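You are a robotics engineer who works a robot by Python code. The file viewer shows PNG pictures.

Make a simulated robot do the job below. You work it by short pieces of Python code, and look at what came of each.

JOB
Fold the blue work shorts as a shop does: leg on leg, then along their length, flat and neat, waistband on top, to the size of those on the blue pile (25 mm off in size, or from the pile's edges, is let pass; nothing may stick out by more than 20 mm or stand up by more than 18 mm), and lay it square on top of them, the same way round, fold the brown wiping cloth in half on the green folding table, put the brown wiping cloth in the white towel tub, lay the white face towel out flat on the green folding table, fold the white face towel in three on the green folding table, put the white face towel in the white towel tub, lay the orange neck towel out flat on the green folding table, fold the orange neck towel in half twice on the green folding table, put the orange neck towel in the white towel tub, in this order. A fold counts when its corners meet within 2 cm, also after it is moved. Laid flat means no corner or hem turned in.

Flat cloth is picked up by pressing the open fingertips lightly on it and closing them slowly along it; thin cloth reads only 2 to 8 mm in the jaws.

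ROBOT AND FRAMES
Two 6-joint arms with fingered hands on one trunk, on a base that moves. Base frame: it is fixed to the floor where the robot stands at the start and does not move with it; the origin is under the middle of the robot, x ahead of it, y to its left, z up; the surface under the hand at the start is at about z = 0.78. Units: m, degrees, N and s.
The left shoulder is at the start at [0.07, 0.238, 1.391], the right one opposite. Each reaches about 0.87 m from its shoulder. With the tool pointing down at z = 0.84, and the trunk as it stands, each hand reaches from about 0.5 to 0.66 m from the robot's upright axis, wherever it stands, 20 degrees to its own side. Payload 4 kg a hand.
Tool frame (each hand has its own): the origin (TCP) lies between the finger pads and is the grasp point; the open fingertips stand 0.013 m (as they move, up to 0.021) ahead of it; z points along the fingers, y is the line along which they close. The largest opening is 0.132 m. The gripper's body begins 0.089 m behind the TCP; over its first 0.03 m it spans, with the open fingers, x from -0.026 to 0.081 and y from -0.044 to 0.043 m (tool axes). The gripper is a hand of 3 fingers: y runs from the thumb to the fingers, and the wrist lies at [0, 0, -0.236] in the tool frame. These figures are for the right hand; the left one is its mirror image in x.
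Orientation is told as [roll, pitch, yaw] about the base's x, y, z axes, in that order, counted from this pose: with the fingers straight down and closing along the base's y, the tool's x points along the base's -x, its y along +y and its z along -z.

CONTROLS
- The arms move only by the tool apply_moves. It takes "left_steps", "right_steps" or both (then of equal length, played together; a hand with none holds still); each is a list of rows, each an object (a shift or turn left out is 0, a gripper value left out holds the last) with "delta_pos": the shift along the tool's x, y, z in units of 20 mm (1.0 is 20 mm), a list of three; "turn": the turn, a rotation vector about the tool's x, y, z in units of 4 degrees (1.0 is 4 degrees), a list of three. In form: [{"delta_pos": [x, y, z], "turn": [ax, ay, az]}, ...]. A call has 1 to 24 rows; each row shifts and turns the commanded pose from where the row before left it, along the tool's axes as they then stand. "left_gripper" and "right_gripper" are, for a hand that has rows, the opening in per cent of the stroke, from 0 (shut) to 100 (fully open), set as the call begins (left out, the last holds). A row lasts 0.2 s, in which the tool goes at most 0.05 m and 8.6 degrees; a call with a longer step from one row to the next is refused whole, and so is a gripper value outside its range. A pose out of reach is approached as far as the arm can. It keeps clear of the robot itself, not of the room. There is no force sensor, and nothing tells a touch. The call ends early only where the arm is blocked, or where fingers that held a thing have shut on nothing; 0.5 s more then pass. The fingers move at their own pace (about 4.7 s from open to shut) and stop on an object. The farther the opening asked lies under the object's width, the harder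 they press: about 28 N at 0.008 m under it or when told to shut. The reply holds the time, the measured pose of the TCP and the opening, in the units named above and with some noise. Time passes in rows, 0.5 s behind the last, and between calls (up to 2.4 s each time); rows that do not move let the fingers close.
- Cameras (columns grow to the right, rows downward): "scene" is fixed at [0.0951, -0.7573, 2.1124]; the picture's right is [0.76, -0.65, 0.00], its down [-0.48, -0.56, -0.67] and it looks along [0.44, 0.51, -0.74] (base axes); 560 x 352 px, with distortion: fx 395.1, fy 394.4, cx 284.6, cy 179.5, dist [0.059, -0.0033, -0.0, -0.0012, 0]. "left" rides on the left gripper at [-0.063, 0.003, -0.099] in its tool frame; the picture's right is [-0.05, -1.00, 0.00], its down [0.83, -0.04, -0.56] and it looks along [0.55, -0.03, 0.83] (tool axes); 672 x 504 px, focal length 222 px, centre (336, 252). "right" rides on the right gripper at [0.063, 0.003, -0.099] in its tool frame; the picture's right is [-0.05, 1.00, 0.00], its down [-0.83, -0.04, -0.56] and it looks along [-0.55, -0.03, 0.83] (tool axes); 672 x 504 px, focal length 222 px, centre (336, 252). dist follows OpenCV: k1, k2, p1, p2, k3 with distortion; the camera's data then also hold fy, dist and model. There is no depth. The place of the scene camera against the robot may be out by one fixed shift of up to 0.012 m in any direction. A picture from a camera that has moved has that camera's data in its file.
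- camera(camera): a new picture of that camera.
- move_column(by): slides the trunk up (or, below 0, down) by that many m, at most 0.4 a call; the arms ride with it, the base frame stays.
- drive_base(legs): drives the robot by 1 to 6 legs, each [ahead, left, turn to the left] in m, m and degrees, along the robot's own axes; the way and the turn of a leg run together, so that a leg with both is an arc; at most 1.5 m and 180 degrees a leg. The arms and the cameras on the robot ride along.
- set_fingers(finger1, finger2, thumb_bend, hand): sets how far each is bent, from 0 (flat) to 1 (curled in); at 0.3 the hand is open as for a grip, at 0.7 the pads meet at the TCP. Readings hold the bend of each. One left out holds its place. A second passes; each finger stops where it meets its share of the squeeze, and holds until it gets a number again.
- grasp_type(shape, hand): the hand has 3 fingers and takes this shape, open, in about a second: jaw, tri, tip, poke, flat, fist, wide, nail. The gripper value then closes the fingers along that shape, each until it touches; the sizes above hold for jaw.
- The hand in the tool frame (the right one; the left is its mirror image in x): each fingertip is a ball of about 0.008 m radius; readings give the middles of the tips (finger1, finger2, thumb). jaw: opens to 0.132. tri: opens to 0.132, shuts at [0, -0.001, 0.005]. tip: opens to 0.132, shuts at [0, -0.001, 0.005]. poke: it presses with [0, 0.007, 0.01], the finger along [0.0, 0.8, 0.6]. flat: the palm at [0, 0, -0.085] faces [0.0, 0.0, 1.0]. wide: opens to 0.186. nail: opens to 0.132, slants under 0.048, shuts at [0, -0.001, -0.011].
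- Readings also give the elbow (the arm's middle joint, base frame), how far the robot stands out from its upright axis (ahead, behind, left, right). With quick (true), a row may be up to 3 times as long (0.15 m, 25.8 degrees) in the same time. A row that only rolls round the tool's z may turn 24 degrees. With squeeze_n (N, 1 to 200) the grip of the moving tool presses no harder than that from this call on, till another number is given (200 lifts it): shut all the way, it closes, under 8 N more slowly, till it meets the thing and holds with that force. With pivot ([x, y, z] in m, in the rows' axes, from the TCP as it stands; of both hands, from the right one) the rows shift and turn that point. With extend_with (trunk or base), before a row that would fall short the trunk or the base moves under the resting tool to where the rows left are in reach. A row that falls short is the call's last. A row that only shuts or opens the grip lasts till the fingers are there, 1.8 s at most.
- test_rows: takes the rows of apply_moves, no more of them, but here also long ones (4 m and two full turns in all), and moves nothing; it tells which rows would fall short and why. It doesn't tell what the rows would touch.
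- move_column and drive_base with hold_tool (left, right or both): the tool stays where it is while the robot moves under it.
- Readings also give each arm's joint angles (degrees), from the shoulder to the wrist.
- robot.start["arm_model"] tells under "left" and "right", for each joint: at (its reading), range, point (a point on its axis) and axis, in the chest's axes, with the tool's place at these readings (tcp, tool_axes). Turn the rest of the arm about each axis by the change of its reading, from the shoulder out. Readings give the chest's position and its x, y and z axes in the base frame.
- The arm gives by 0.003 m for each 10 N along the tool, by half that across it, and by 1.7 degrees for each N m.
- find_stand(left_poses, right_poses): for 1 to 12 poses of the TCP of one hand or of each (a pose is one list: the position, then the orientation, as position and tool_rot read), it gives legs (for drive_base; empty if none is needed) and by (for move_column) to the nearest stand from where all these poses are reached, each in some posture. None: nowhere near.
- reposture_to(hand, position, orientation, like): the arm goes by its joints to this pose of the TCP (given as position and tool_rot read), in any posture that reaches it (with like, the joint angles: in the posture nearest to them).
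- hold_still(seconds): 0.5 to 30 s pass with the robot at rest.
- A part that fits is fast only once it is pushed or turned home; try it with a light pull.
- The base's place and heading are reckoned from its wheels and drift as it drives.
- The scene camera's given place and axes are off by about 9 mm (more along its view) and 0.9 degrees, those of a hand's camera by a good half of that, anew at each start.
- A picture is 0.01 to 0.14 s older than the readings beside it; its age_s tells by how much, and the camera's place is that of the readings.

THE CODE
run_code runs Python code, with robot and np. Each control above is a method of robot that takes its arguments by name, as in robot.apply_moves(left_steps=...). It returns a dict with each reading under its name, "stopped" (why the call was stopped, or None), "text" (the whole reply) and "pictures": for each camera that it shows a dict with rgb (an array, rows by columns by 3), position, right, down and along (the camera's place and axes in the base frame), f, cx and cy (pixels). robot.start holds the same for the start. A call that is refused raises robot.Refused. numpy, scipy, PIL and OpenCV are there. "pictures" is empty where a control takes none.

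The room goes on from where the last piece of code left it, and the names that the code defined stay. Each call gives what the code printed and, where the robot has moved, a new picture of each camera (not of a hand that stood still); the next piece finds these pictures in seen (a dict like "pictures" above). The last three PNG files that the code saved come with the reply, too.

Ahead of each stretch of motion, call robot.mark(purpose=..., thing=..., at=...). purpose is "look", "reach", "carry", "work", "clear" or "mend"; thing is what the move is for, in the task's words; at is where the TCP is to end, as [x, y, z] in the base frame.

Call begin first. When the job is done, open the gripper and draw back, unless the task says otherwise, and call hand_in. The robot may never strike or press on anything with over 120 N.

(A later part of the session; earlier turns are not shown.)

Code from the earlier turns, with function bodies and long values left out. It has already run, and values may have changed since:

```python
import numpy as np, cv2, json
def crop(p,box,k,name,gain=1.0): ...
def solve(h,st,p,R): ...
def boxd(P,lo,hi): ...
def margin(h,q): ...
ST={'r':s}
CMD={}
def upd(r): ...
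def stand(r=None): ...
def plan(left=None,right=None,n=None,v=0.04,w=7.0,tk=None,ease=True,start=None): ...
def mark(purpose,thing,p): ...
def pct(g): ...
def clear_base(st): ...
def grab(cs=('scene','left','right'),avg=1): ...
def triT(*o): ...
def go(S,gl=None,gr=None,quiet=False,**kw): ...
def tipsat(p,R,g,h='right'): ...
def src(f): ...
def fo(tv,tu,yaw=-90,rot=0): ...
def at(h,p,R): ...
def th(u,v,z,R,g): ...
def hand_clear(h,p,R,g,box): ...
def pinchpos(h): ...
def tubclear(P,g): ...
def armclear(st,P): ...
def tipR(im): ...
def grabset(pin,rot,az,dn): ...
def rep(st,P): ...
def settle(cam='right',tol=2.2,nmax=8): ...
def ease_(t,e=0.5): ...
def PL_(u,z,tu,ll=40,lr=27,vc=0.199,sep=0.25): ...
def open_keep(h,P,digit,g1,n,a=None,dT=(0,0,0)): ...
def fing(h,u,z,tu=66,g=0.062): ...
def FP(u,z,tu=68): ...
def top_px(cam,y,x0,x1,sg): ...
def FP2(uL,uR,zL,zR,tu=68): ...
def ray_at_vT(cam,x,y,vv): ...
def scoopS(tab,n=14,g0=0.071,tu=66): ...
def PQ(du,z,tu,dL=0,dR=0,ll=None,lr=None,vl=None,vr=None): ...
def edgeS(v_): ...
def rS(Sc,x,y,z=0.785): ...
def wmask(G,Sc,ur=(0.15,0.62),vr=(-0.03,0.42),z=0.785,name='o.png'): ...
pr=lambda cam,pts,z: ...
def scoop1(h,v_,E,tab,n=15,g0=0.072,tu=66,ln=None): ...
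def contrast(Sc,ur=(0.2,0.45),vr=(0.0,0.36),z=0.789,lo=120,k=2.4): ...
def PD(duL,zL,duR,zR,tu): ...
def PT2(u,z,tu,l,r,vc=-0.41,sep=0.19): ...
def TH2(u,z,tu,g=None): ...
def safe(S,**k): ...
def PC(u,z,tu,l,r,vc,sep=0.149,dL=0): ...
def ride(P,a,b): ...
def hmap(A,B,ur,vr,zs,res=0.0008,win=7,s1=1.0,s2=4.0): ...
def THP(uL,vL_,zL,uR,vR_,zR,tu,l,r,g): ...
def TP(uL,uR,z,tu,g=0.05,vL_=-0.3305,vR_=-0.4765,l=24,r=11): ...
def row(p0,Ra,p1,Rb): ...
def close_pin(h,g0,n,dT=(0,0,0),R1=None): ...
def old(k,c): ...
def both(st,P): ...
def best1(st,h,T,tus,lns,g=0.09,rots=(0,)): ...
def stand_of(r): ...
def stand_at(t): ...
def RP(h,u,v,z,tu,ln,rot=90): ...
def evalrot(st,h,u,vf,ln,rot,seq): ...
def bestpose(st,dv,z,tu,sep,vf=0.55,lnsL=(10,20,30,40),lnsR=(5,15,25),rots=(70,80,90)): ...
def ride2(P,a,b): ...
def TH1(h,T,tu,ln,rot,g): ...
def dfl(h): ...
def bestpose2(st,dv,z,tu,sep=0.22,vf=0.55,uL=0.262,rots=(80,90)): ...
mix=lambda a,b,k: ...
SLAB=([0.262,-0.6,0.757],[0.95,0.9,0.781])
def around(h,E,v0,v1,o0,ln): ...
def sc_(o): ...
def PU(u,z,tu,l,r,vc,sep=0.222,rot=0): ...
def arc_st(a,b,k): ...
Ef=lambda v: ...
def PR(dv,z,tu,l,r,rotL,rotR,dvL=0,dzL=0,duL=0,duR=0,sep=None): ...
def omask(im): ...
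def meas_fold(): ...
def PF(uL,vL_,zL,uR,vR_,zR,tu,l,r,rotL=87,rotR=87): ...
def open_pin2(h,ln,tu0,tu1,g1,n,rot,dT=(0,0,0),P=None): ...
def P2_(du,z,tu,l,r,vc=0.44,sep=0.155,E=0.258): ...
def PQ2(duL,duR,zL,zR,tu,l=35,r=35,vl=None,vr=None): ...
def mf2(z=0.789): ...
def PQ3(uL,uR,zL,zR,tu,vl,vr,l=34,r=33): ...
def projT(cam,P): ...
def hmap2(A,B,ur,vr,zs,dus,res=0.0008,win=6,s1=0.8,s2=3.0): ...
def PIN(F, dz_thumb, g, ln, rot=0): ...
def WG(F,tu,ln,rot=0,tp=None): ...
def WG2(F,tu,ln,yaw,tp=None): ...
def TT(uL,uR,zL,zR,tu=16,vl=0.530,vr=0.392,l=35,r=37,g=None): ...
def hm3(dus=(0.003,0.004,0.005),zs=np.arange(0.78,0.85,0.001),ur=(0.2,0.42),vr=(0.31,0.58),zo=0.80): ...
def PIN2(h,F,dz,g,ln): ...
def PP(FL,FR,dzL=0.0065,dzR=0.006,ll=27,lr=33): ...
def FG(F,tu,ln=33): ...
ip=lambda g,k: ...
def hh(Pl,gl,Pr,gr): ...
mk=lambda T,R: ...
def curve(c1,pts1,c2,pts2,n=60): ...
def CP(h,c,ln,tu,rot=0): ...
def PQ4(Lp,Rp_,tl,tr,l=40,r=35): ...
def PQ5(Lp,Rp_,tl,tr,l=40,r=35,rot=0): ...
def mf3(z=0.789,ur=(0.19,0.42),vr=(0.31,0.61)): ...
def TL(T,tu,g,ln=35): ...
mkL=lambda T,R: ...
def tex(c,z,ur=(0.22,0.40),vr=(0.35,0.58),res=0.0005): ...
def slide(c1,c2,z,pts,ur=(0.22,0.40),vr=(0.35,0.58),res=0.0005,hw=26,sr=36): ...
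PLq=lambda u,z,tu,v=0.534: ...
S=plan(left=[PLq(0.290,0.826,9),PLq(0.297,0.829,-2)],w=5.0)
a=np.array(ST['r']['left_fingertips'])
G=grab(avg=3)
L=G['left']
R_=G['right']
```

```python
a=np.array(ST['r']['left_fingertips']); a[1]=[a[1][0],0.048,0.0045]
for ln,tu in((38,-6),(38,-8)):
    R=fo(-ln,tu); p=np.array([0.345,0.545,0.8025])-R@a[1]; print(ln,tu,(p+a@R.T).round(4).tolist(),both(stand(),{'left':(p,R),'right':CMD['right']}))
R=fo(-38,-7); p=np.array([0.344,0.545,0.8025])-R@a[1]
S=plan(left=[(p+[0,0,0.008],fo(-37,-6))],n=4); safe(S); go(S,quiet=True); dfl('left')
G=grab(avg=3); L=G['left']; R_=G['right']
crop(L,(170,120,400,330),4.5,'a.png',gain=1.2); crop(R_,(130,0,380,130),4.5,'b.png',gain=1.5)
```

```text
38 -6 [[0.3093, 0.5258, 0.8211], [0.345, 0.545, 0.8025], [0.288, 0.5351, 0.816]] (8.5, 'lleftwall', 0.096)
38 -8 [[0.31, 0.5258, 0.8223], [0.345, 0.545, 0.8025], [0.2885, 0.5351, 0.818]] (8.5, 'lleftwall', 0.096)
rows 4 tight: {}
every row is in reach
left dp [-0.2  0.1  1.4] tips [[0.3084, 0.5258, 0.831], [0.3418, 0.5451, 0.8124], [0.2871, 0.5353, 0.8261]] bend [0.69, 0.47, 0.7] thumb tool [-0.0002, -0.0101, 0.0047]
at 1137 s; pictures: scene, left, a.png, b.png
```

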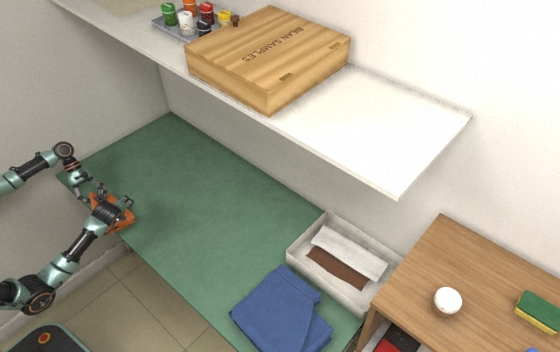

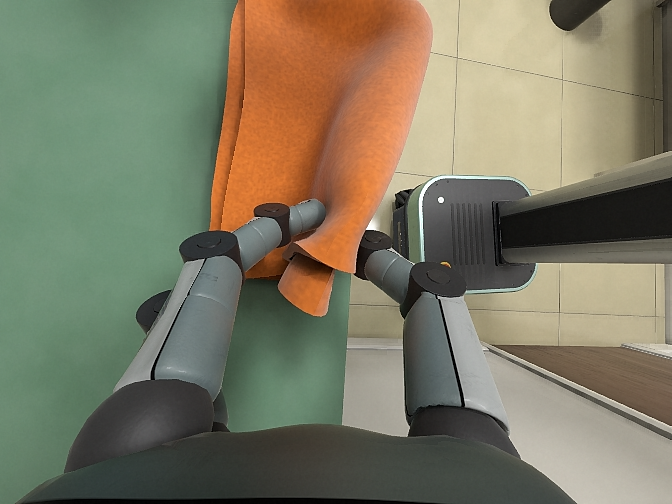

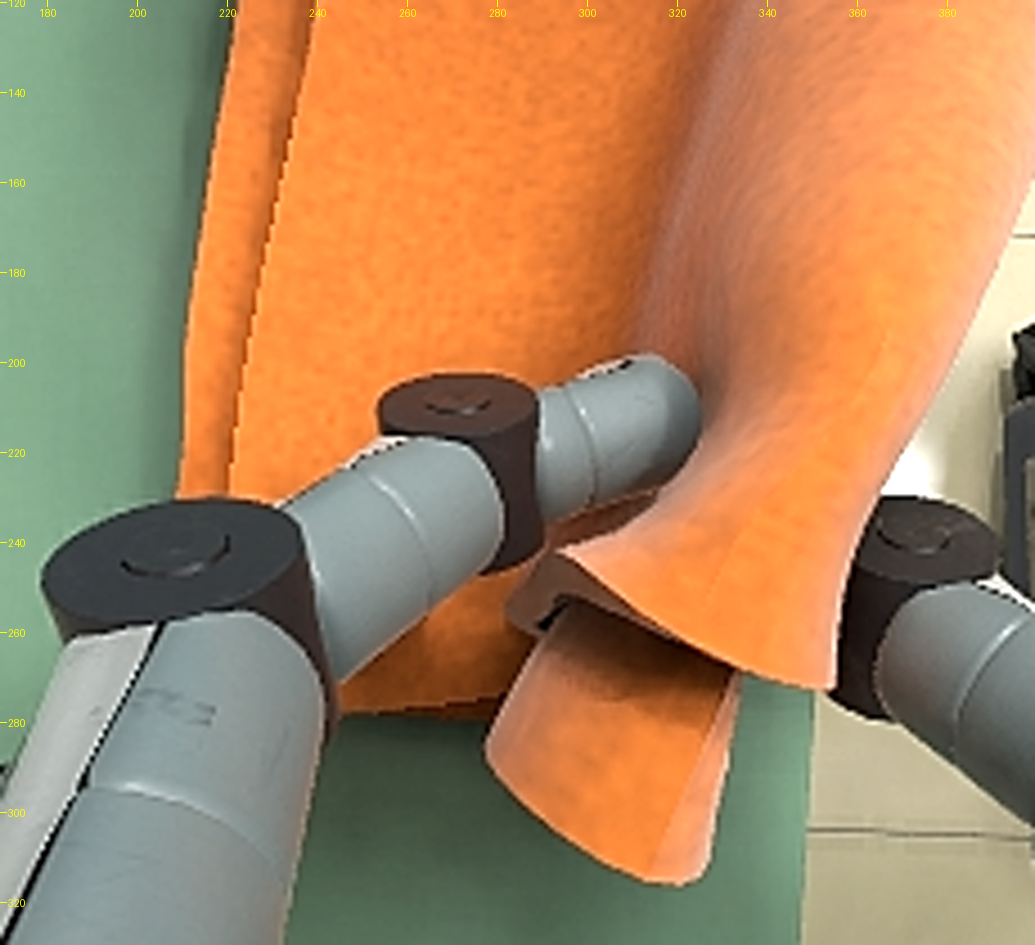

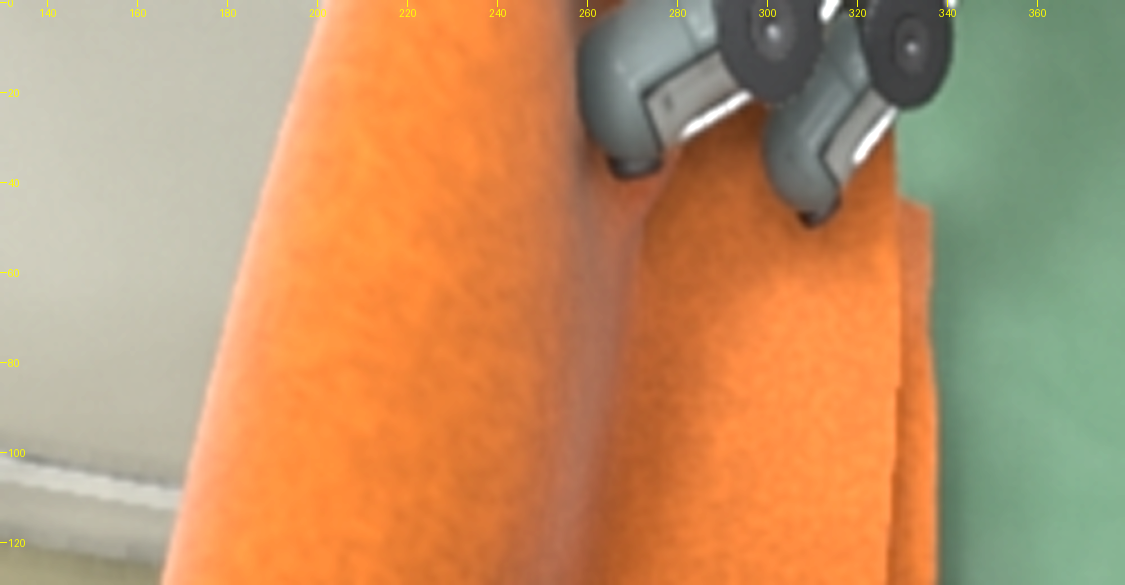

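```python
a=np.array(ST['r']['left_fingertips']); R=fo(-38,-7); p=np.array([0.3445,0.546,0.8003])-R@a[1]
S=plan(left=[(p,R)],n=4); safe(S); go(S,quiet=True); dfl('left')
G=grab(avg=2); R_=G['right']; crop(R_,(130,0,380,130),4.5,'c.png',gain=1.5)
r=upd(robot.set_fingers(hand='left',thumb_bend=0.3)); dfl('left')
r=upd(robot.hold_still(seconds=1.8)); dfl('left')
G=grab(avg=3); L=G['left']; R_=G['right']
crop(L,(170,120,480,330),3.5,'a.png',gain=1.2); crop(R_,(130,0,380,130),4.5,'b.png',gain=1.5)
```

```text
rows 4 tight: {}
every row is in reach
left dp [-0.1 -0.5  2.5] tips [[0.3114, 0.5265, 0.8225], [0.3447, 0.5455, 0.8039], [0.29, 0.5359, 0.8177]] bend [0.69, 0.48, 0.7] thumb tool [-0.0002, -0.0101, 0.0047]
left dp [ 0.  -0.5  1.3] tips [[0.3014, 0.5277, 0.8248], [0.3448, 0.5455, 0.8027], [0.2579, 0.534, 0.8166]] bend [0.74, 0.48, 0.58] thumb tool [0.0004, -0.0421, 0.0088]
left dp [ 0.  -0.4  1.3] tips [[0.3014, 0.5278, 0.8248], [0.3448, 0.5456, 0.8027], [0.2341, 0.5349, 0.8212]] bend [0.74, 0.48, 0.35] thumb tool [-0.0001, -0.0663, 0.007]
at 1141 s; pictures: scene, left, c.png, a.png, b.png
```

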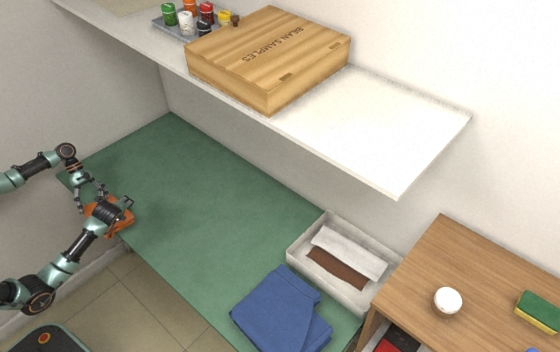

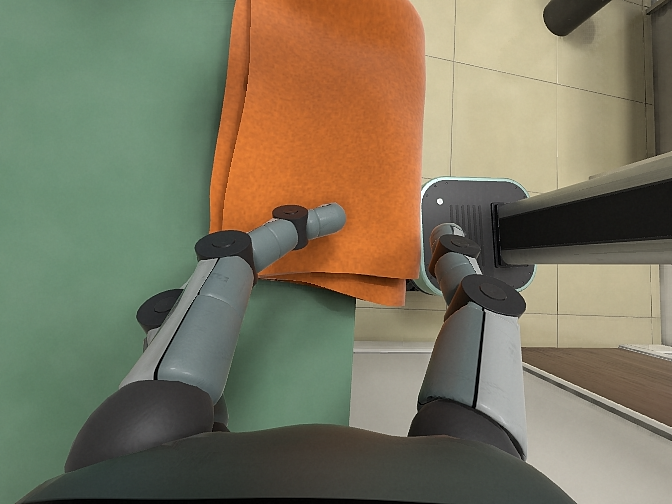

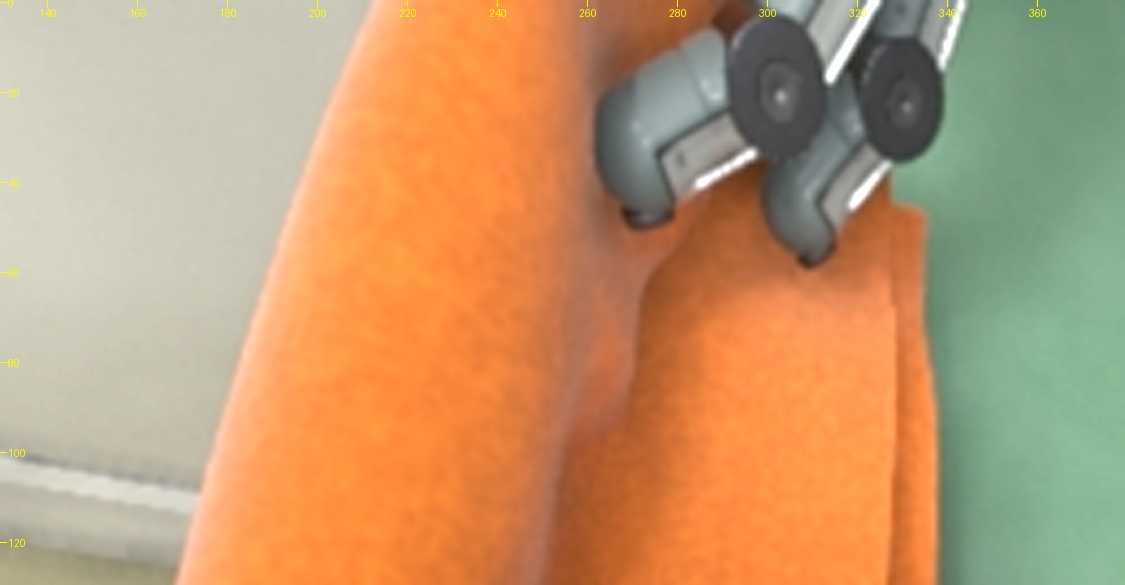

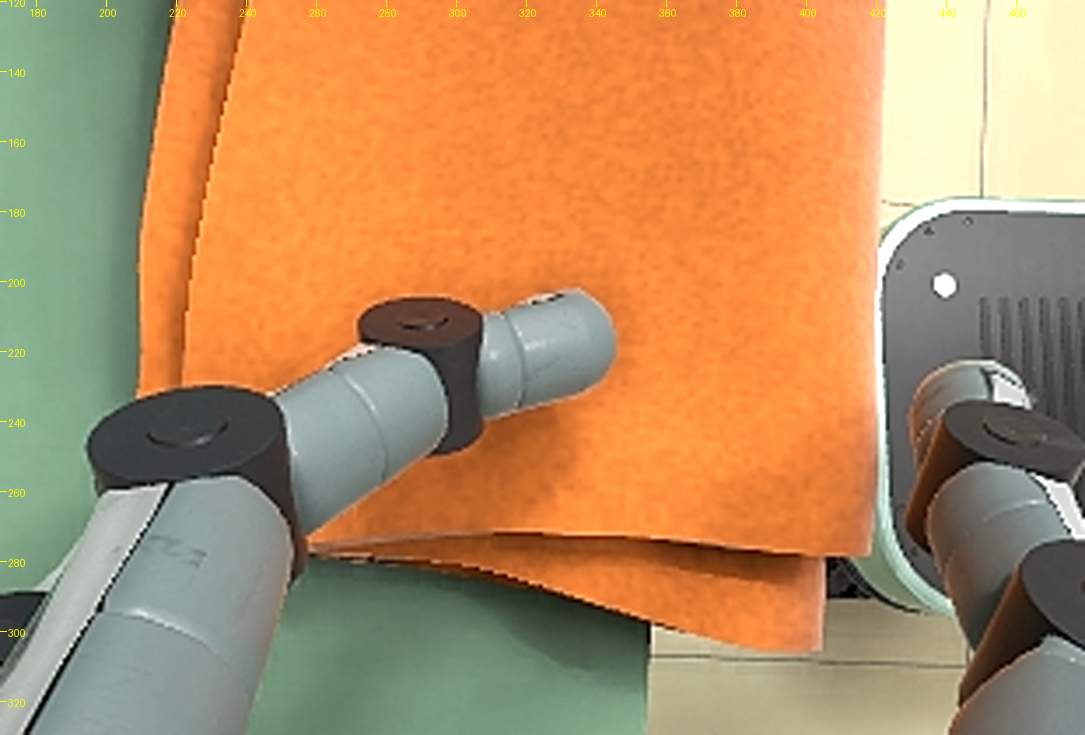

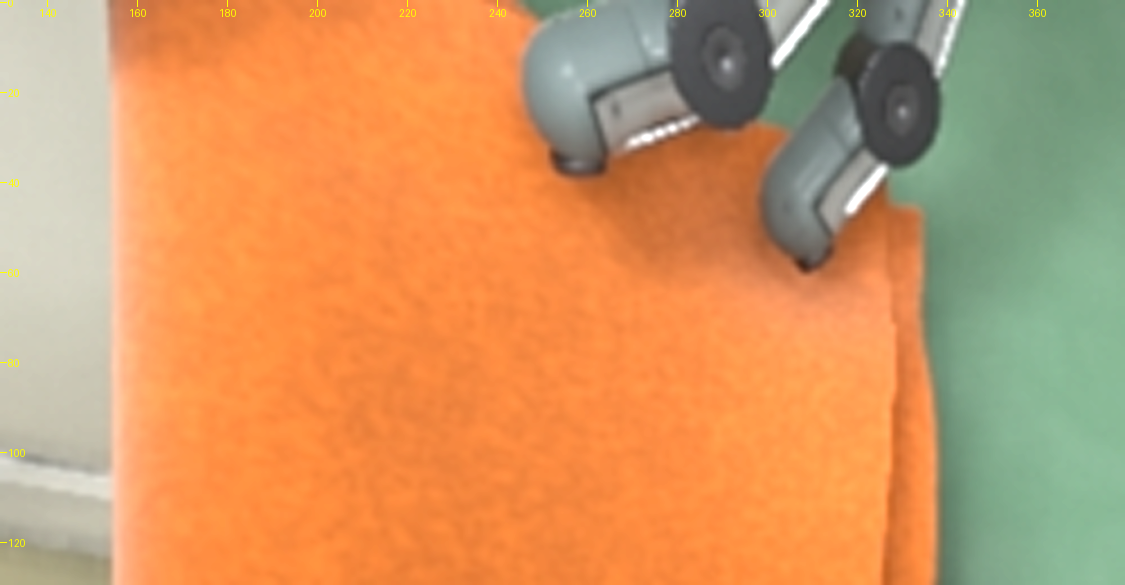

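```python
a=np.array(ST['r']['left_fingertips']); byf=lambda F,R:(np.array(F)-R@a[1],R)
S=plan(left=[byf([0.345,0.546,0.815],fo(-38,-5)),byf([0.345,0.552,0.84],fo(-36,2)),byf([0.335,0.562,0.865],fo(-35,12))],v=0.014); safe(S)
print([tipsat(*P,0.115)[2].round(3).tolist() for P in S['left']])
mark('clear','orange neck towel',S['left'][-1][0])
go(S,quiet=True); dfl('left')
G=grab(avg=4); L=G['left']; R_=G['right']
crop(L,(220,180,460,310),4.5,'a.png',gain=1.2); crop(R_,(250,0,380,90),8,'b.png',gain=1.5)
```

```text
rows 5 tight: {'left j2': (10.856, 4)}
every row is in reach
[[0.234, 0.537, 0.831], [0.234, 0.539, 0.839], [0.232, 0.544, 0.845], [0.228, 0.549, 0.848], [0.224, 0.552, 0.849]]
left dp [-0.5  0.4  0.5] tips [[0.2865, 0.5437, 0.8717], [0.3345, 0.5623, 0.8657], [0.213, 0.5518, 0.8476]] bend [0.74, 0.47, 0.31] thumb tool [-0.0014, -0.0769, 0.004]
at 1143 s; pictures: scene, left, a.png, b.png
```

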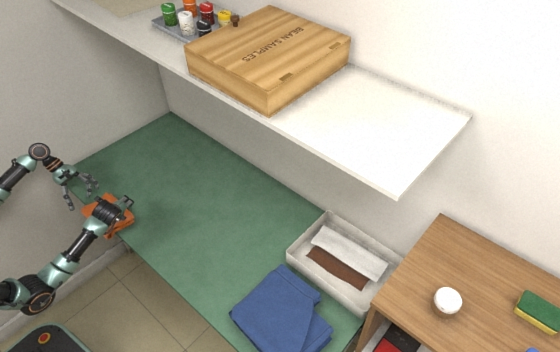

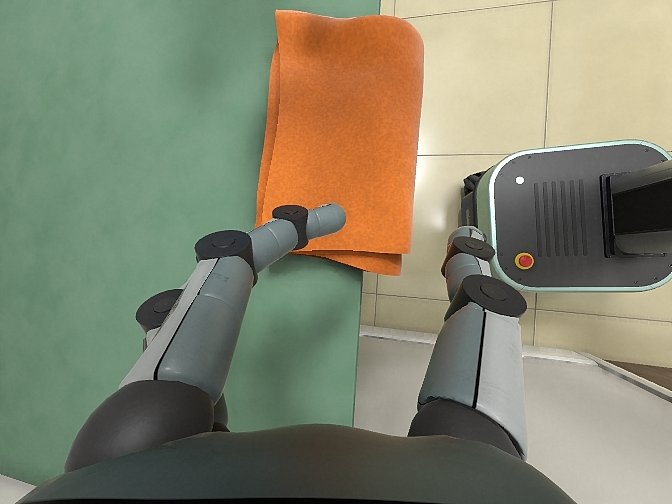

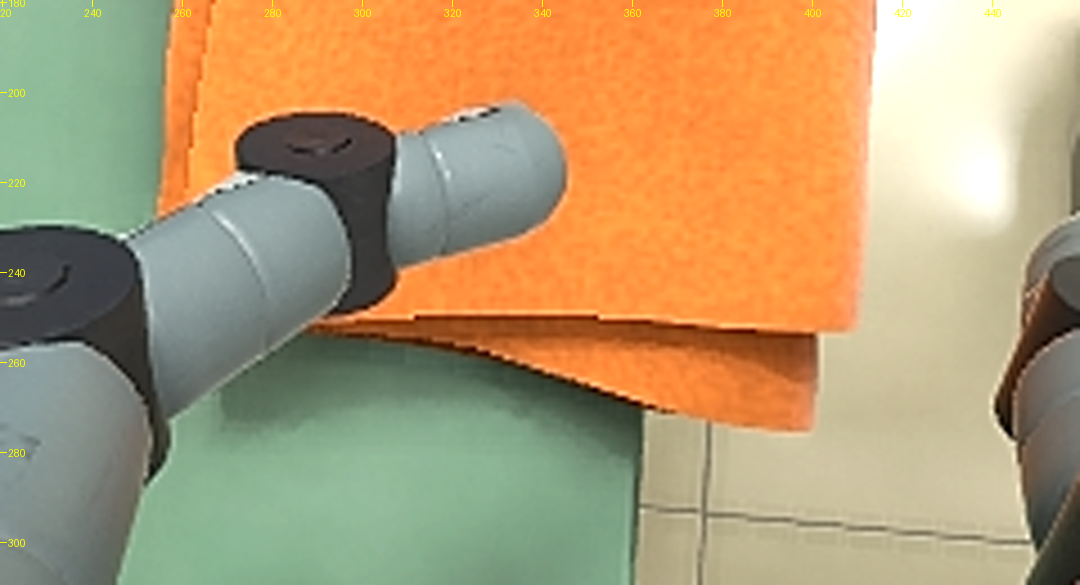

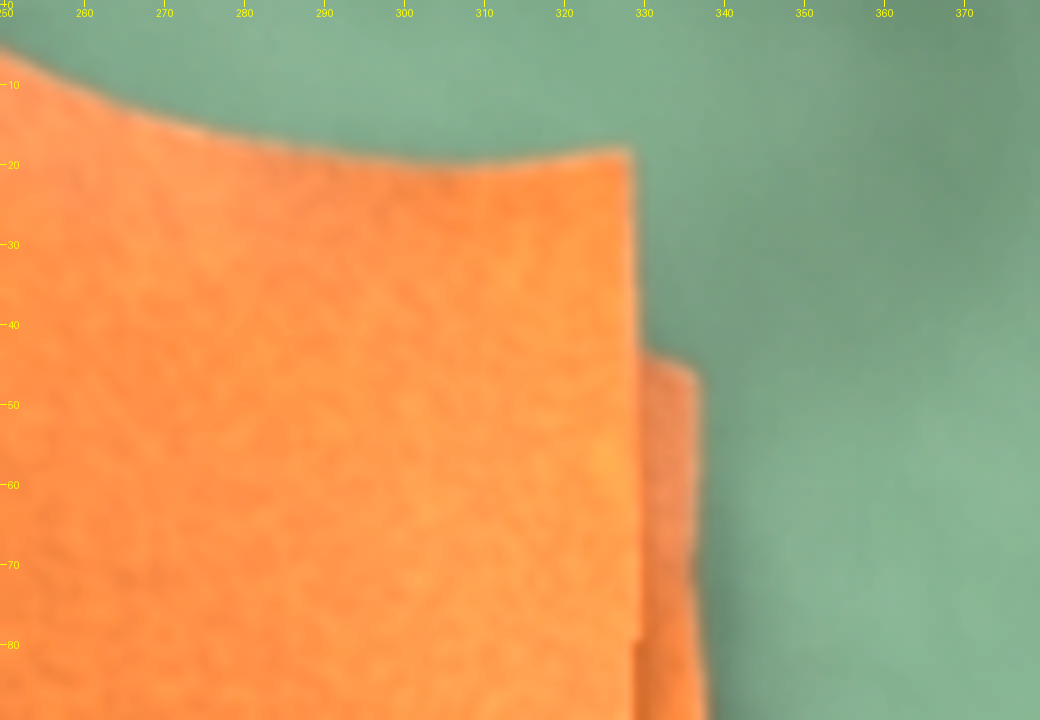

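```python
print('R only D',pr(R_,[(328.5,18)],0.812),'C',pr(R_,[(337,46)],0.797))
P=TH1('left',[0.275,0.575,0.845],22,35,0,0.088); print(P[0],CMD['left'][0])
S=plan(left=[P],n=10); safe(S)
mark('reach','orange neck towel',[0.27,0.535,0.80])
go(S,gl=pct(0.088),quiet=True); dfl('left')
G=grab(avg=5); L=G['left']; R_=G['right']
crop(L,(260,180,380,270),9,'a.png',gain=1.15); mf3(0.797); import os; os.replace('a.png','b.png'); crop(L,(260,180,380,270),9,'a.png',gain=1.15)
```

```text
R only D [[0.357, 0.566]] C [[0.371, 0.56]]
[0.32244971 0.57729431 0.86770486] [0.28808929 0.55466935 0.86589268]
rows 10 tight: {'left j2': (10.986, 0)}
every row is in reach
left dp [-0.3  0.4  0.4] tips [[0.3694, 0.5651, 0.8898], [0.3744, 0.5839, 0.8769], [0.275, 0.5749, 0.8456]] bend [0.43, 0.43, 0.43] thumb tool [-0.0004, -0.0521, 0.0042]
at 1145 s; pictures: scene, left, b.png, a.png
```

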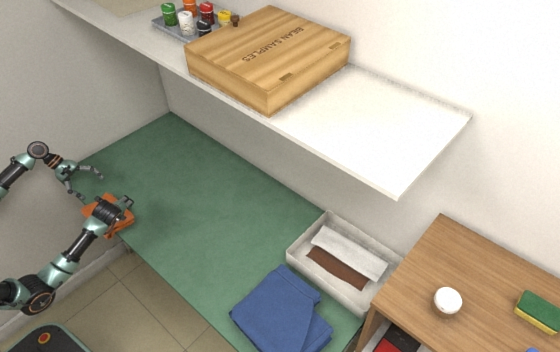

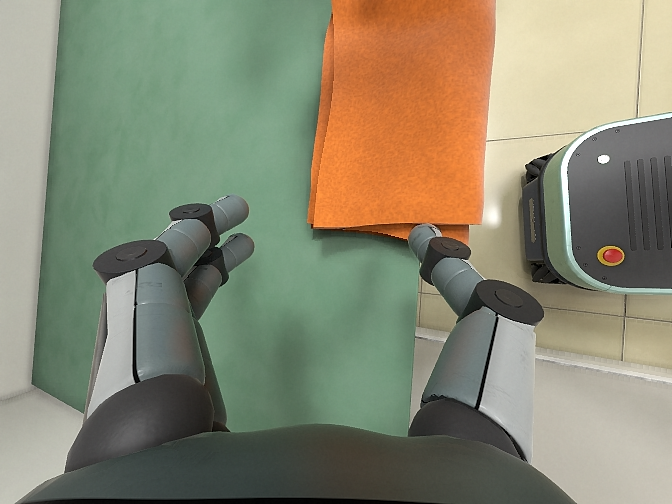

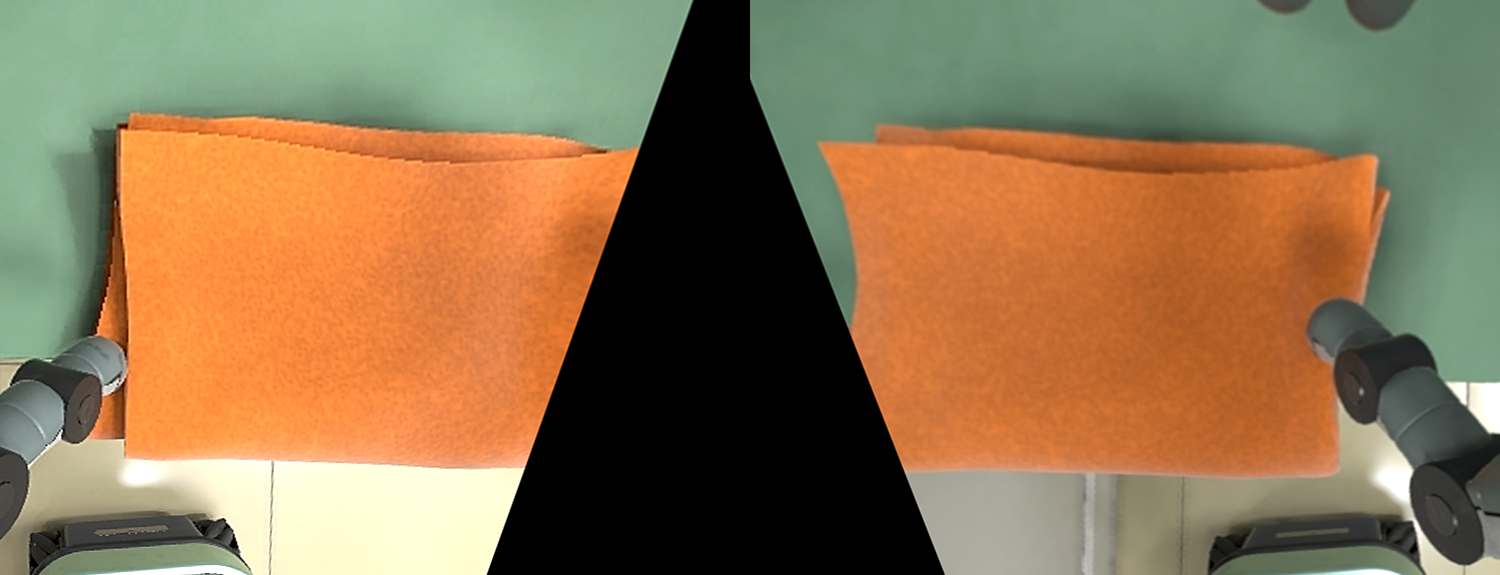

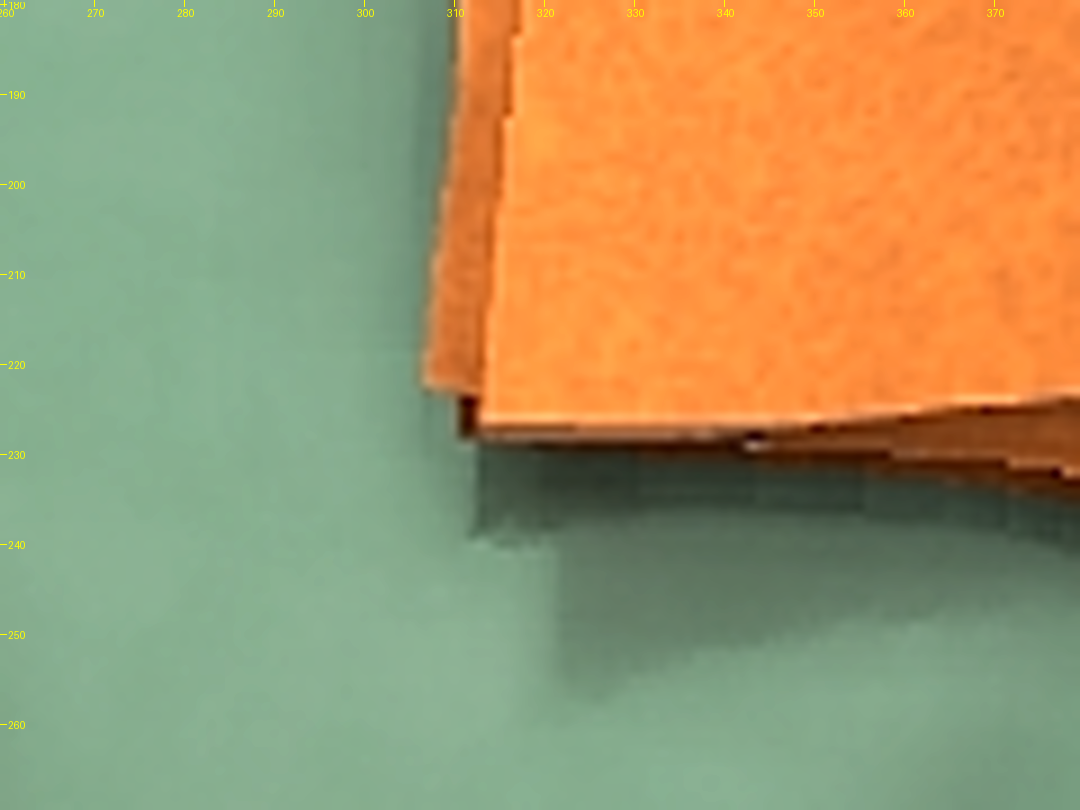

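```python
print('D',triT((L,312.5,227.5),(R_,328.5,18)),'C',triT((L,306.3,222.3),(R_,337,46)),'B',pr(L,[(310.3,228)],0.791))
print('L only D',pr(L,[(312.5,227.5)],0.812),'C',pr(L,[(306.3,222.3)],0.799))
crop(R_,(150,220,370,300),5,'a.png',gain=1.5)
hm3(dus=(0.004,0.005)); os.replace('a.png','b.png'); crop(R_,(150,220,370,300),5,'a.png',gain=1.5)
```

```text
D (array([0.3582, 0.565 , 0.8137]), array([0.0019, 0.0019])) C (array([0.3717, 0.5584, 0.7994]), array([0.002, 0.002])) B [[0.374, 0.562]]
L only D [[0.361, 0.565]] C [[0.374, 0.558]]
0.004 0.395
0.005 0.342
v\u    230  240  250  260  270  280  290  300  310  320  330  340  350  360  370  380  390
0.550   -1    8    .    .    .    .   25   24   22   22   23   23   25   22   22   17    .
0.530   16   24   24   24   23   23   23   22   21   21   21   22   23   25   20   16    .
0.510   -1   21   23   23   23   22   22   21   20   20   20   22   23   26   20    .    .
0.490   -1   20   22   22   22   22   21   21   20   20   21   22   25   25   25   12    .
0.470   17   19   21   22   23   22   22   21   20   20   21   23   25   23   18    .    .
0.450   -1   18   19   22   23   23   22   21   21   20   21   23   25   17   18    5    .
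0.430    8   17   19   21   23   23   22   21   21   21   21   22   23   17    1    1    .
0.410    1   18   20   21   22   21   21   21   21   21   22   22   23   17   17    .    .
0.390   -1    .    .    .    .    .   24    .    .   22   22   24   23   18   18    .    .
0.370    .    .    .    .    .    .    .    .    .    .    .    .   16    .    .    .    .
0.350    .    .    .    .    .    .    .    .    .    .    .    .    .    .    .    .    .
at 1145 s; pictures: b.png, a.png
```

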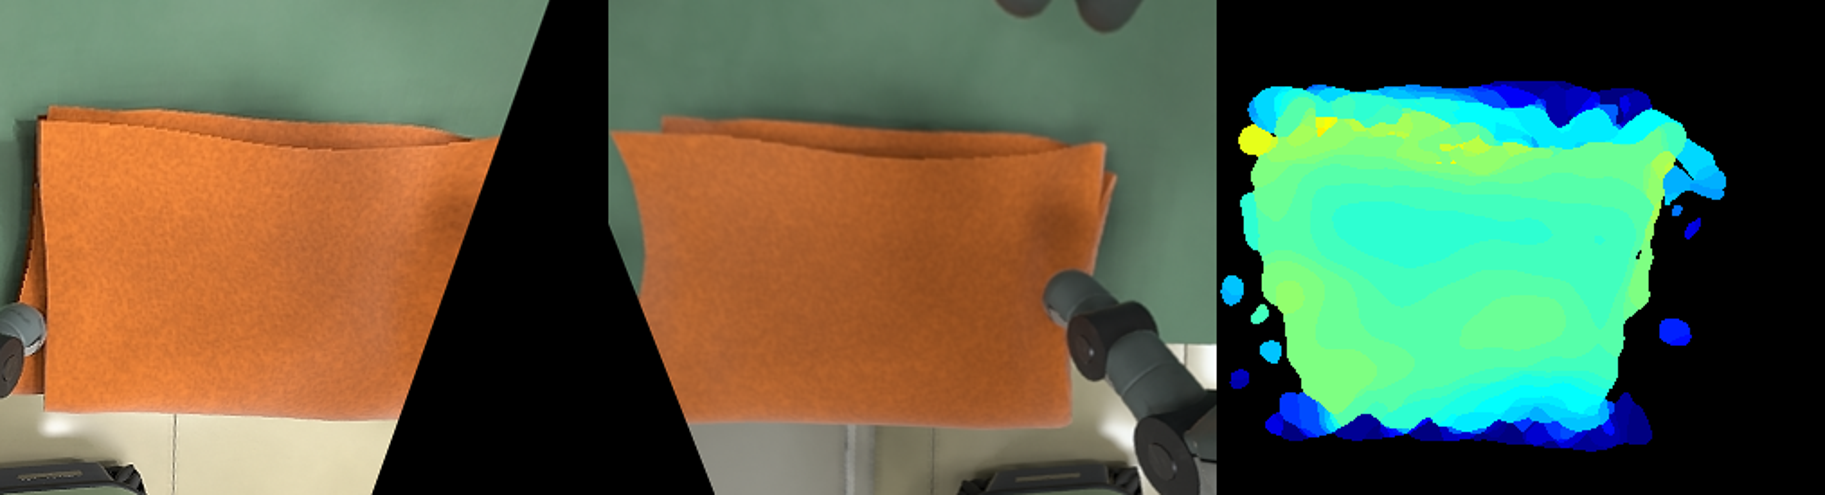

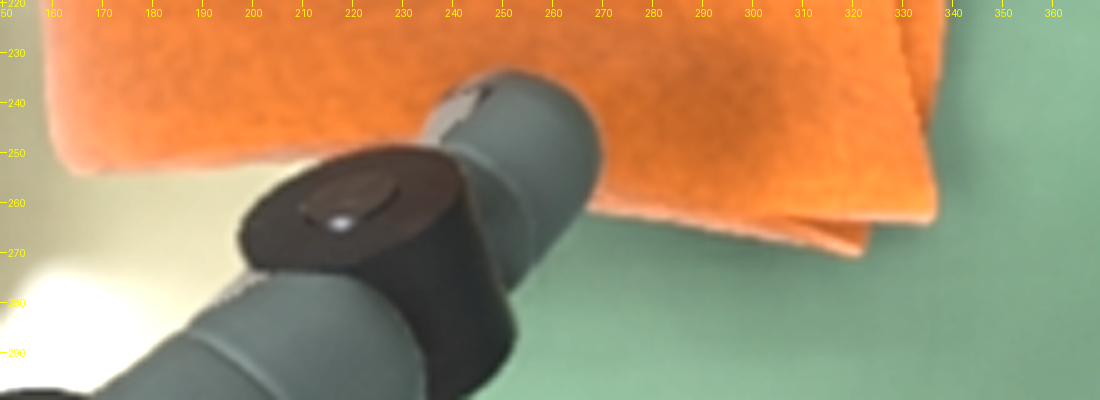

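```python
for tz in(1.16,1.10,1.05):
  for vb in(-0.365,-0.40):
    st=np.array([-0.03,vb,0,tz])
    for l,r_ in((24,11),(30,11),(35,11),(24,20),(30,25)):
        o=[]
        for (u,z,tu) in[(0.80,0.90,57),(0.75,0.84,50),(0.71,0.815,40),(0.70,0.83,20),(0.70,0.83,0)]:
            P=PC(u,z,tu,l,r_,-0.405); b=both(st,P); o.append(None if b is None else (b[0],b[1],b[2]))
        print(tz,vb,l,r_,o)
```

```text
1.16 -0.365 24 11 [(7.6, 'rcab', 0.03), (4.1, 'ltub', -0.018), (2.8, 'ltub', -0.036), (8.5, 'ltub', -0.012), None]
1.16 -0.365 30 11 [(8.7, 'rcab', 0.03), (5.6, 'ltub', -0.019), (4.7, 'ltub', -0.038), (10.4, 'ltub', -0.014), None]
1.16 -0.365 35 11 [(8.7, 'rcab', 0.03), (5.6, 'ltub', -0.021), (4.7, 'ltub', -0.04), (10.4, 'ltub', -0.017), None]
1.16 -0.365 24 20 [(7.6, 'rcab', -0.002), (4.1, 'ltub', -0.018), (2.8, 'ltub', -0.036), (8.5, 'ltub', -0.012), None]
1.16 -0.365 30 25 [(10.6, 'rcab', -0.021), (7.3, 'rcab', -0.021), (6.0, 'ltub', -0.038), (11.0, 'rcab', -0.021), None]
1.16 -0.4 24 11 [(5.2, 'rcab', 0.025), (1.8, 'ltub', -0.018), (0.6, 'ltub', -0.036), (7.1, 'ltub', -0.012), None]
1.16 -0.4 30 11 [(5.2, 'rcab', 0.025), (1.8, 'ltub', -0.019), (0.6, 'ltub', -0.038), (7.1, 'ltub', -0.014), None]
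1.16 -0.4 35 11 [(5.2, 'rcab', 0.025), (1.8, 'ltub', -0.021), (0.6, 'ltub', -0.04), (7.1, 'ltub', -0.017), None]
1.16 -0.4 24 20 [(9.7, 'rcab', -0.007), (6.5, 'ltub', -0.018), (5.4, 'ltub', -0.036), (10.8, 'ltub', -0.012), None]
1.16 -0.4 30 25 [(12.2, 'rcab', -0.024), (9.2, 'rcab', -0.023), (8.1, 'ltub', -0.038), (12.9, 'rcab', -0.024), None]
1.1 -0.365 24 11 [(7.7, 'rpile', 0.003), (4.1, 'rpile', -0.031), (2.8, 'ltub', -0.036), (8.8, 'ltub', -0.012), None]
1.1 -0.365 30 11 [(9.3, 'rpile', 0.003), (5.9, 'rpile', -0.031), (5.0, 'ltub', -0.038), (10.9, 'ltub', -0.014), None]
1.1 -0.365 35 11 [(9.3, 'rpile', 0.003), (5.9, 'rpile', -0.031), (5.0, 'ltub', -0.04), (10.9, 'ltub', -0.017), None]
1.1 -0.365 24 20 [(7.7, 'rcab', -0.002), (4.1, 'rpile', -0.026), (2.8, 'ltub', -0.036), (8.8, 'ltub', -0.012), None]
1.1 -0.365 30 25 [(10.7, 'rcab', -0.021), (7.4, 'rcab', -0.021), (6.1, 'ltub', -0.038), (11.2, 'rcab', -0.021), None]
1.1 -0.4 24 11 [(5.5, 'rpile', 0.011), (1.8, 'rpile', -0.024), (0.6, 'ltub', -0.036), (7.5, 'ltub', -0.012), None]
1.1 -0.4 30 11 [(5.5, 'rpile', 0.011), (1.8, 'rpile', -0.024), (0.6, 'ltub', -0.038), (7.5, 'ltub', -0.014), None]
1.1 -0.4 35 11 [(5.5, 'rpile', 0.011), (1.8, 'rpile', -0.024), (0.6, 'ltub', -0.04), (7.5, 'ltub', -0.017), None]
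1.1 -0.4 24 20 [(10.0, 'rcab', -0.006), (6.7, 'lpile', -0.024), (5.7, 'ltub', -0.036), (11.2, 'ltub', -0.012), None]
1.1 -0.4 30 25 [(12.6, 'rcab', -0.024), (9.5, 'rcab', -0.022), (8.5, 'ltub', -0.038), (13.4, 'rcab', -0.024), None]
1.05 -0.365 24 11 [(8.3, 'rpile', -0.027), (4.6, 'rpile', -0.064), (3.3, 'rpile', -0.058), (9.4, 'ltub', -0.012), None]
1.05 -0.365 30 11 [(10.0, 'rpile', -0.027), (6.6, 'rpile', -0.064), (5.7, 'rpile', -0.058), (11.7, 'ltub', -0.014), None]
1.05 -0.365 35 11 [(10.0, 'rpile', -0.027), (6.6, 'rpile', -0.064), (5.7, 'rpile', -0.058), (11.7, 'ltub', -0.017), None]
1.05 -0.365 24 20 [(8.3, 'rpile', -0.018), (4.6, 'rpile', -0.047), (3.3, 'rpile', -0.047), (9.4, 'ltub', -0.012), None]
1.05 -0.365 30 25 [(11.2, 'rcab', -0.021), (7.9, 'rpile', -0.033), (6.6, 'ltub', -0.038), (11.7, 'rcab', -0.021), None]
1.05 -0.4 24 11 [(6.2, 'rpile', -0.018), (2.3, 'rpile', -0.058), (1.2, 'rpile', -0.056), (8.2, 'ltub', -0.012), None]
1.05 -0.4 30 11 [(6.2, 'rpile', -0.018), (2.3, 'rpile', -0.058), (1.2, 'rpile', -0.056), (8.2, 'ltub', -0.014), None]
1.05 -0.4 35 11 [(6.2, 'rpile', -0.018), (2.3, 'rpile', -0.058), (1.2, 'rpile', -0.056), (8.2, 'ltub', -0.017), None]
1.05 -0.4 24 20 [(10.7, 'lpile', -0.013), (7.4, 'lpile', -0.052), (6.3, 'lpile', -0.053), (12.0, 'ltub', -0.012), None]
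1.05 -0.4 30 25 [(13.2, 'rcab', -0.023), (10.2, 'lpile', -0.035), (9.2, 'ltub', -0.038), (14.1, 'rcab', -0.024), None]
at 1145 s; pictures: none, as the robot has not moved
```

```python
EL,ER=0.274,0.267; vL,vR=0.538,0.391
TAB6=np.array([[0.088,-0.008,0.731],[0.074,-0.010,0.742],[0.062,-0.013,0.753],[0.05,-0.015,0.765],[0.04,-0.016,0.775],[0.03,-0.017,0.783],[0.018,-0.017,0.788],[0.004,-0.017,0.791]])
for r_ in(26,30,33,35,38):
    o=[]
    for P in (th(ER-0.04,vR,0.728,fo(r_,66),0.088),th(ER-0.017,vR,0.79,fo(r_,66),0.01),at('left',[0.26,vR,0.85],fo(r_,60)),at('left',[0.30,vR,0.92],fo(r_,55))):
        q=solve('right',stand(),*P); o.append(None if q is None else round(margin('right',q).min(),1))
    print(r_,o,hh(th(EL-0.017,vL,0.79,fo(-35,66),0.01),0.01,th(ER-0.017,vR,0.79,fo(r_,66),0.01),0.01))
st=np.array([-0.035,-0.365,0,1.16])
for (u,z,tu) in[(0.78,0.90,57),(0.75,0.85,52),(0.72,0.825,45),(0.70,0.82,38),(0.69,0.83,20),(0.68,0.83,10),(0.67,0.83,5)]:
    P=PC(u,z,tu,33,11,-0.405,sep=0.147); print((u,z,tu),rep(st,P),armclear(st,P),tubclear(P,0.008),hh(P['left'],0.008,P['right'],0.008))
```

```text
26 [np.float64(-3.3), np.float64(-4.3), np.float64(-7.3), np.float64(-7.7)] 0.109
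30 [np.float64(-0.3), np.float64(-1.1), np.float64(-3.2), np.float64(-3.3)] 0.11
33 [np.float64(1.8), np.float64(1.2), np.float64(-0.3), np.float64(-0.2)] 0.11
35 [np.float64(3.1), np.float64(2.7), np.float64(1.5), np.float64(1.7)] 0.11
38 [np.float64(5.0), np.float64(4.7), np.float64(4.0), np.float64(4.5)] 0.111
(0.78, 0.9, 57) l:[50, -8, 51, 34, -50, -25] m10 r:[44, -9, 65, 2, -52, -4] m7 ('cab', 0.032) {'near': 0.08, 'left': 0.057, 'right': 0.079, 'far': 0.085, 'floor': 0.093} 0.074
(0.75, 0.85, 52) l:[44, -8, 55, 32, -53, -22] m8 r:[38, -10, 68, 2, -55, -3] m5 ('pile', 0.019) {'near': 0.032, 'left': 0.019, 'right': 0.057, 'far': 0.089, 'floor': 0.048} 0.074
(0.72, 0.825, 45) l:[40, -8, 60, 29, -59, -17] m7 r:[36, -10, 71, 1, -63, -2] m4 ('pile', 0.016) {'near': 0.008, 'left': 0.009, 'right': 0.05, 'far': 0.115, 'floor': 0.027} 0.074
(0.7, 0.82, 38) l:[40, -8, 62, 27, -67, -11] m7 r:[37, -10, 72, 1, -72, 0] m4 ('pile', 0.017) {'near': 0.004, 'left': 0.012, 'right': 0.053, 'far': 0.133, 'floor': 0.024} 0.074
(0.69, 0.83, 20) l:[53, -7, 46, 27, -79, -1] m11 r:[51, -9, 55, 4, -86, 4] m9 ('cab', 0.03) {'near': 0.017, 'left': 0.037, 'right': 0.064, 'far': 0.131, 'floor': 0.041} 0.074
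(0.68, 0.83, 10) l:[63, -7, 30, 29, -81, 1] m14 r:[61, -8, 40, 6, -90, 6] m12 ('cab', 0.027) {'near': 0.015, 'left': 0.041, 'right': 0.063, 'far': 0.132, 'floor': 0.044} 0.074
(0.67, 0.83, 5) l:[68, -7, 20, 30, -81, 2] m6 r:[65, -8, 32, 7, -91, 7] m13 ('cab', 0.022) {'near': 0.01, 'left': 0.04, 'right': 0.063, 'far': 0.138, 'floor': 0.042} 0.074
at 1145 s; pictures: none, as the robot has not moved
```

```python
out=[]
def scoopP(l,r_):
    return [{'left':th(EL+du,vL,z,fo(-l,66),g),'right':th(ER+du,vR,z,fo(r_,66),g)} for du,z,g in((-0.045,0.728,0.088),(-0.017,0.79,0.01))]+[PC(0.27,0.88,58,l,r_,0.4645,sep=0.147),PC(0.29,0.96,52,l,r_,0.4645,sep=0.147)]
for ub in(-0.42,-0.46,-0.50):
  for vb in(0.46,0.48,0.50):
    for tz in(1.16,1.249):
      for l,r_ in((33,12),(33,16)):
        st=np.array([ub,vb,0,tz]); o=[both(st,P) for P in scoopP(l,r_)]
        if any(x is None for x in o): continue
        out.append((min(x[0] for x in o),min((x[2],x[1]) for x in o),ub,vb,tz,l,r_))
out.sort(key=lambda x:-x[0]); print(*out[:30],sep='\n'); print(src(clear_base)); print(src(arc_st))
```

```text
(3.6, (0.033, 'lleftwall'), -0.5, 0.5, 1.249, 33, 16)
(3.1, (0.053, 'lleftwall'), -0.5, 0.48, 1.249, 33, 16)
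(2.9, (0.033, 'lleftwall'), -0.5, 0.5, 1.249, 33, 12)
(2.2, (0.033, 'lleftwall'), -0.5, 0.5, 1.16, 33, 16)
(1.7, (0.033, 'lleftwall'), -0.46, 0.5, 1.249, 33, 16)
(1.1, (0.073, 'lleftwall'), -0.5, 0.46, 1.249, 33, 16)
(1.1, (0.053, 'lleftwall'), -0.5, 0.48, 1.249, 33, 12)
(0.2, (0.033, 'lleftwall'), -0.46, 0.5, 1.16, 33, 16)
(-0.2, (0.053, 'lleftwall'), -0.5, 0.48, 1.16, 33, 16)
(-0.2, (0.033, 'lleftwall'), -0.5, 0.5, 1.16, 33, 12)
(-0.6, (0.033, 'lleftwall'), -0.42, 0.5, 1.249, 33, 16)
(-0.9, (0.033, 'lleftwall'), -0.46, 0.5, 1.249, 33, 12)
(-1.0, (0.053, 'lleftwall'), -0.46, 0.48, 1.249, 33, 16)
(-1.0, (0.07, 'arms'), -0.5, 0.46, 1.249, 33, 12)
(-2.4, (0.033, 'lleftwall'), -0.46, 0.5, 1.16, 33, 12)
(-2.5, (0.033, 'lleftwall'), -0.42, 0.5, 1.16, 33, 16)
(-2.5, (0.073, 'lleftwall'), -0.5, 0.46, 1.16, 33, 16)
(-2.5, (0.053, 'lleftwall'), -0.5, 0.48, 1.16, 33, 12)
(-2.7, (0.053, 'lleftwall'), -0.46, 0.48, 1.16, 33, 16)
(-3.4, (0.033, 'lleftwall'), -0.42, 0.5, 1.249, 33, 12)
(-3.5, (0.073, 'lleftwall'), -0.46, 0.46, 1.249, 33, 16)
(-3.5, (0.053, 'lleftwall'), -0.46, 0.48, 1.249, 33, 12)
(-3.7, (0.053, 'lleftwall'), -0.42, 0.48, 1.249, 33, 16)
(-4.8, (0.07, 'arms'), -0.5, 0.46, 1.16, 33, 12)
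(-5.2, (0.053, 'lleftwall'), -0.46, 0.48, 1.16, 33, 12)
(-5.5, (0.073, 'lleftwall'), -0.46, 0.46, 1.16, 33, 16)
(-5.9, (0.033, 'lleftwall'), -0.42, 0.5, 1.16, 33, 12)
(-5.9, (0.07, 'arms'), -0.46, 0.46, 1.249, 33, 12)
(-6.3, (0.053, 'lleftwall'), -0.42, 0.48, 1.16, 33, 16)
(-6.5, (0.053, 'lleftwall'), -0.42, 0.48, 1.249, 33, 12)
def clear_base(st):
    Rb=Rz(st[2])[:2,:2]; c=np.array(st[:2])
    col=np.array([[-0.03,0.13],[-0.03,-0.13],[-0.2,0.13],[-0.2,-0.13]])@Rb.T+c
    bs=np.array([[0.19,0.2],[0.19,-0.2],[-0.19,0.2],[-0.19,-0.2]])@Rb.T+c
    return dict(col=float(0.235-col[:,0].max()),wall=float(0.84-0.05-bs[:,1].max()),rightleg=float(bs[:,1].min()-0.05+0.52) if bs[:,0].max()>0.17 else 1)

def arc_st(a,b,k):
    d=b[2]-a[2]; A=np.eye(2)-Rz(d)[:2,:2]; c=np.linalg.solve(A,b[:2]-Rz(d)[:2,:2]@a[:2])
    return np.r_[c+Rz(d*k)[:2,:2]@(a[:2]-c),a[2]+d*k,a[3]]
at 1145 s; pictures: none, as the robot has not moved
```

```python
LL,LR=34,37; g_=0.088
WL=[TH1('left',[0.19,0.552,0.81],42,35,0,g_),TH1('left',[0.193,0.541,0.745],61,34,0,g_),TH1('left',[EL-0.042,vL,0.730],66,LL,0,g_)]
WR=[TH1('right',[0.188,0.378,0.815],42,36,0,0.08),TH1('right',[0.186,0.388,0.745],61,37,0,g_),TH1('right',[ER-0.044,vR,0.728],66,LR,0,g_)]
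S=plan(left=WL,right=WR,v=0.026); safe(S)
CLOTH=([0.226,0.35,0.755],[0.38,0.585,0.806])
for h in S: print([round(float(boxd(tipsat(*P,0.088 if h=='left' else min(0.088,0.06+0.0056*i)),*CLOTH).min())-0.008,3) for i,P in enumerate(S[h])],round(min(hand_clear(h,*P,g_,SLAB) for P in S[h]),3))
mark('reach','orange neck towel',S['right'][-1][0])
go(S,gl=pct(g_),gr=pct(g_),quiet=True,squeeze_n=200); dfl('left'); dfl('right')
G=grab(avg=4); L=G['left']; R_=G['right']
crop(L,(200,130,440,340),4.5,'a.png',gain=1.2); crop(R_,(230,130,470,340),4.5,'b.png',gain=1.5)
```

```text
rows 11 tight: {'right j2': (2.669, 7), 'left j2': (6.764, 10)}
every row is in reach
[0.029, 0.026, 0.02, 0.02, 0.027, 0.029, 0.029, 0.023, 0.015, 0.01, 0.008] 0.038
[0.041, 0.036, 0.029, 0.025, 0.03, 0.035, 0.036, 0.023, 0.014, 0.009, 0.006] 0.038
left dp [-0.1  0.3  0.8] tips [[0.2692, 0.5279, 0.8285], [0.2815, 0.547, 0.8228], [0.2321, 0.5378, 0.7312]] bend [0.43, 0.43, 0.43] thumb tool [-0.0004, -0.0521, 0.0042]
right dp [-0.4 -0.5  0. ] tips [[0.2582, 0.4008, 0.8254], [0.2727, 0.3819, 0.8198], [0.2226, 0.3902, 0.7274]] bend [0.44, 0.43, 0.45] thumb tool [-0.0003, -0.0531, 0.0038]
at 1148 s; pictures: scene, right, left, a.png, b.png
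```

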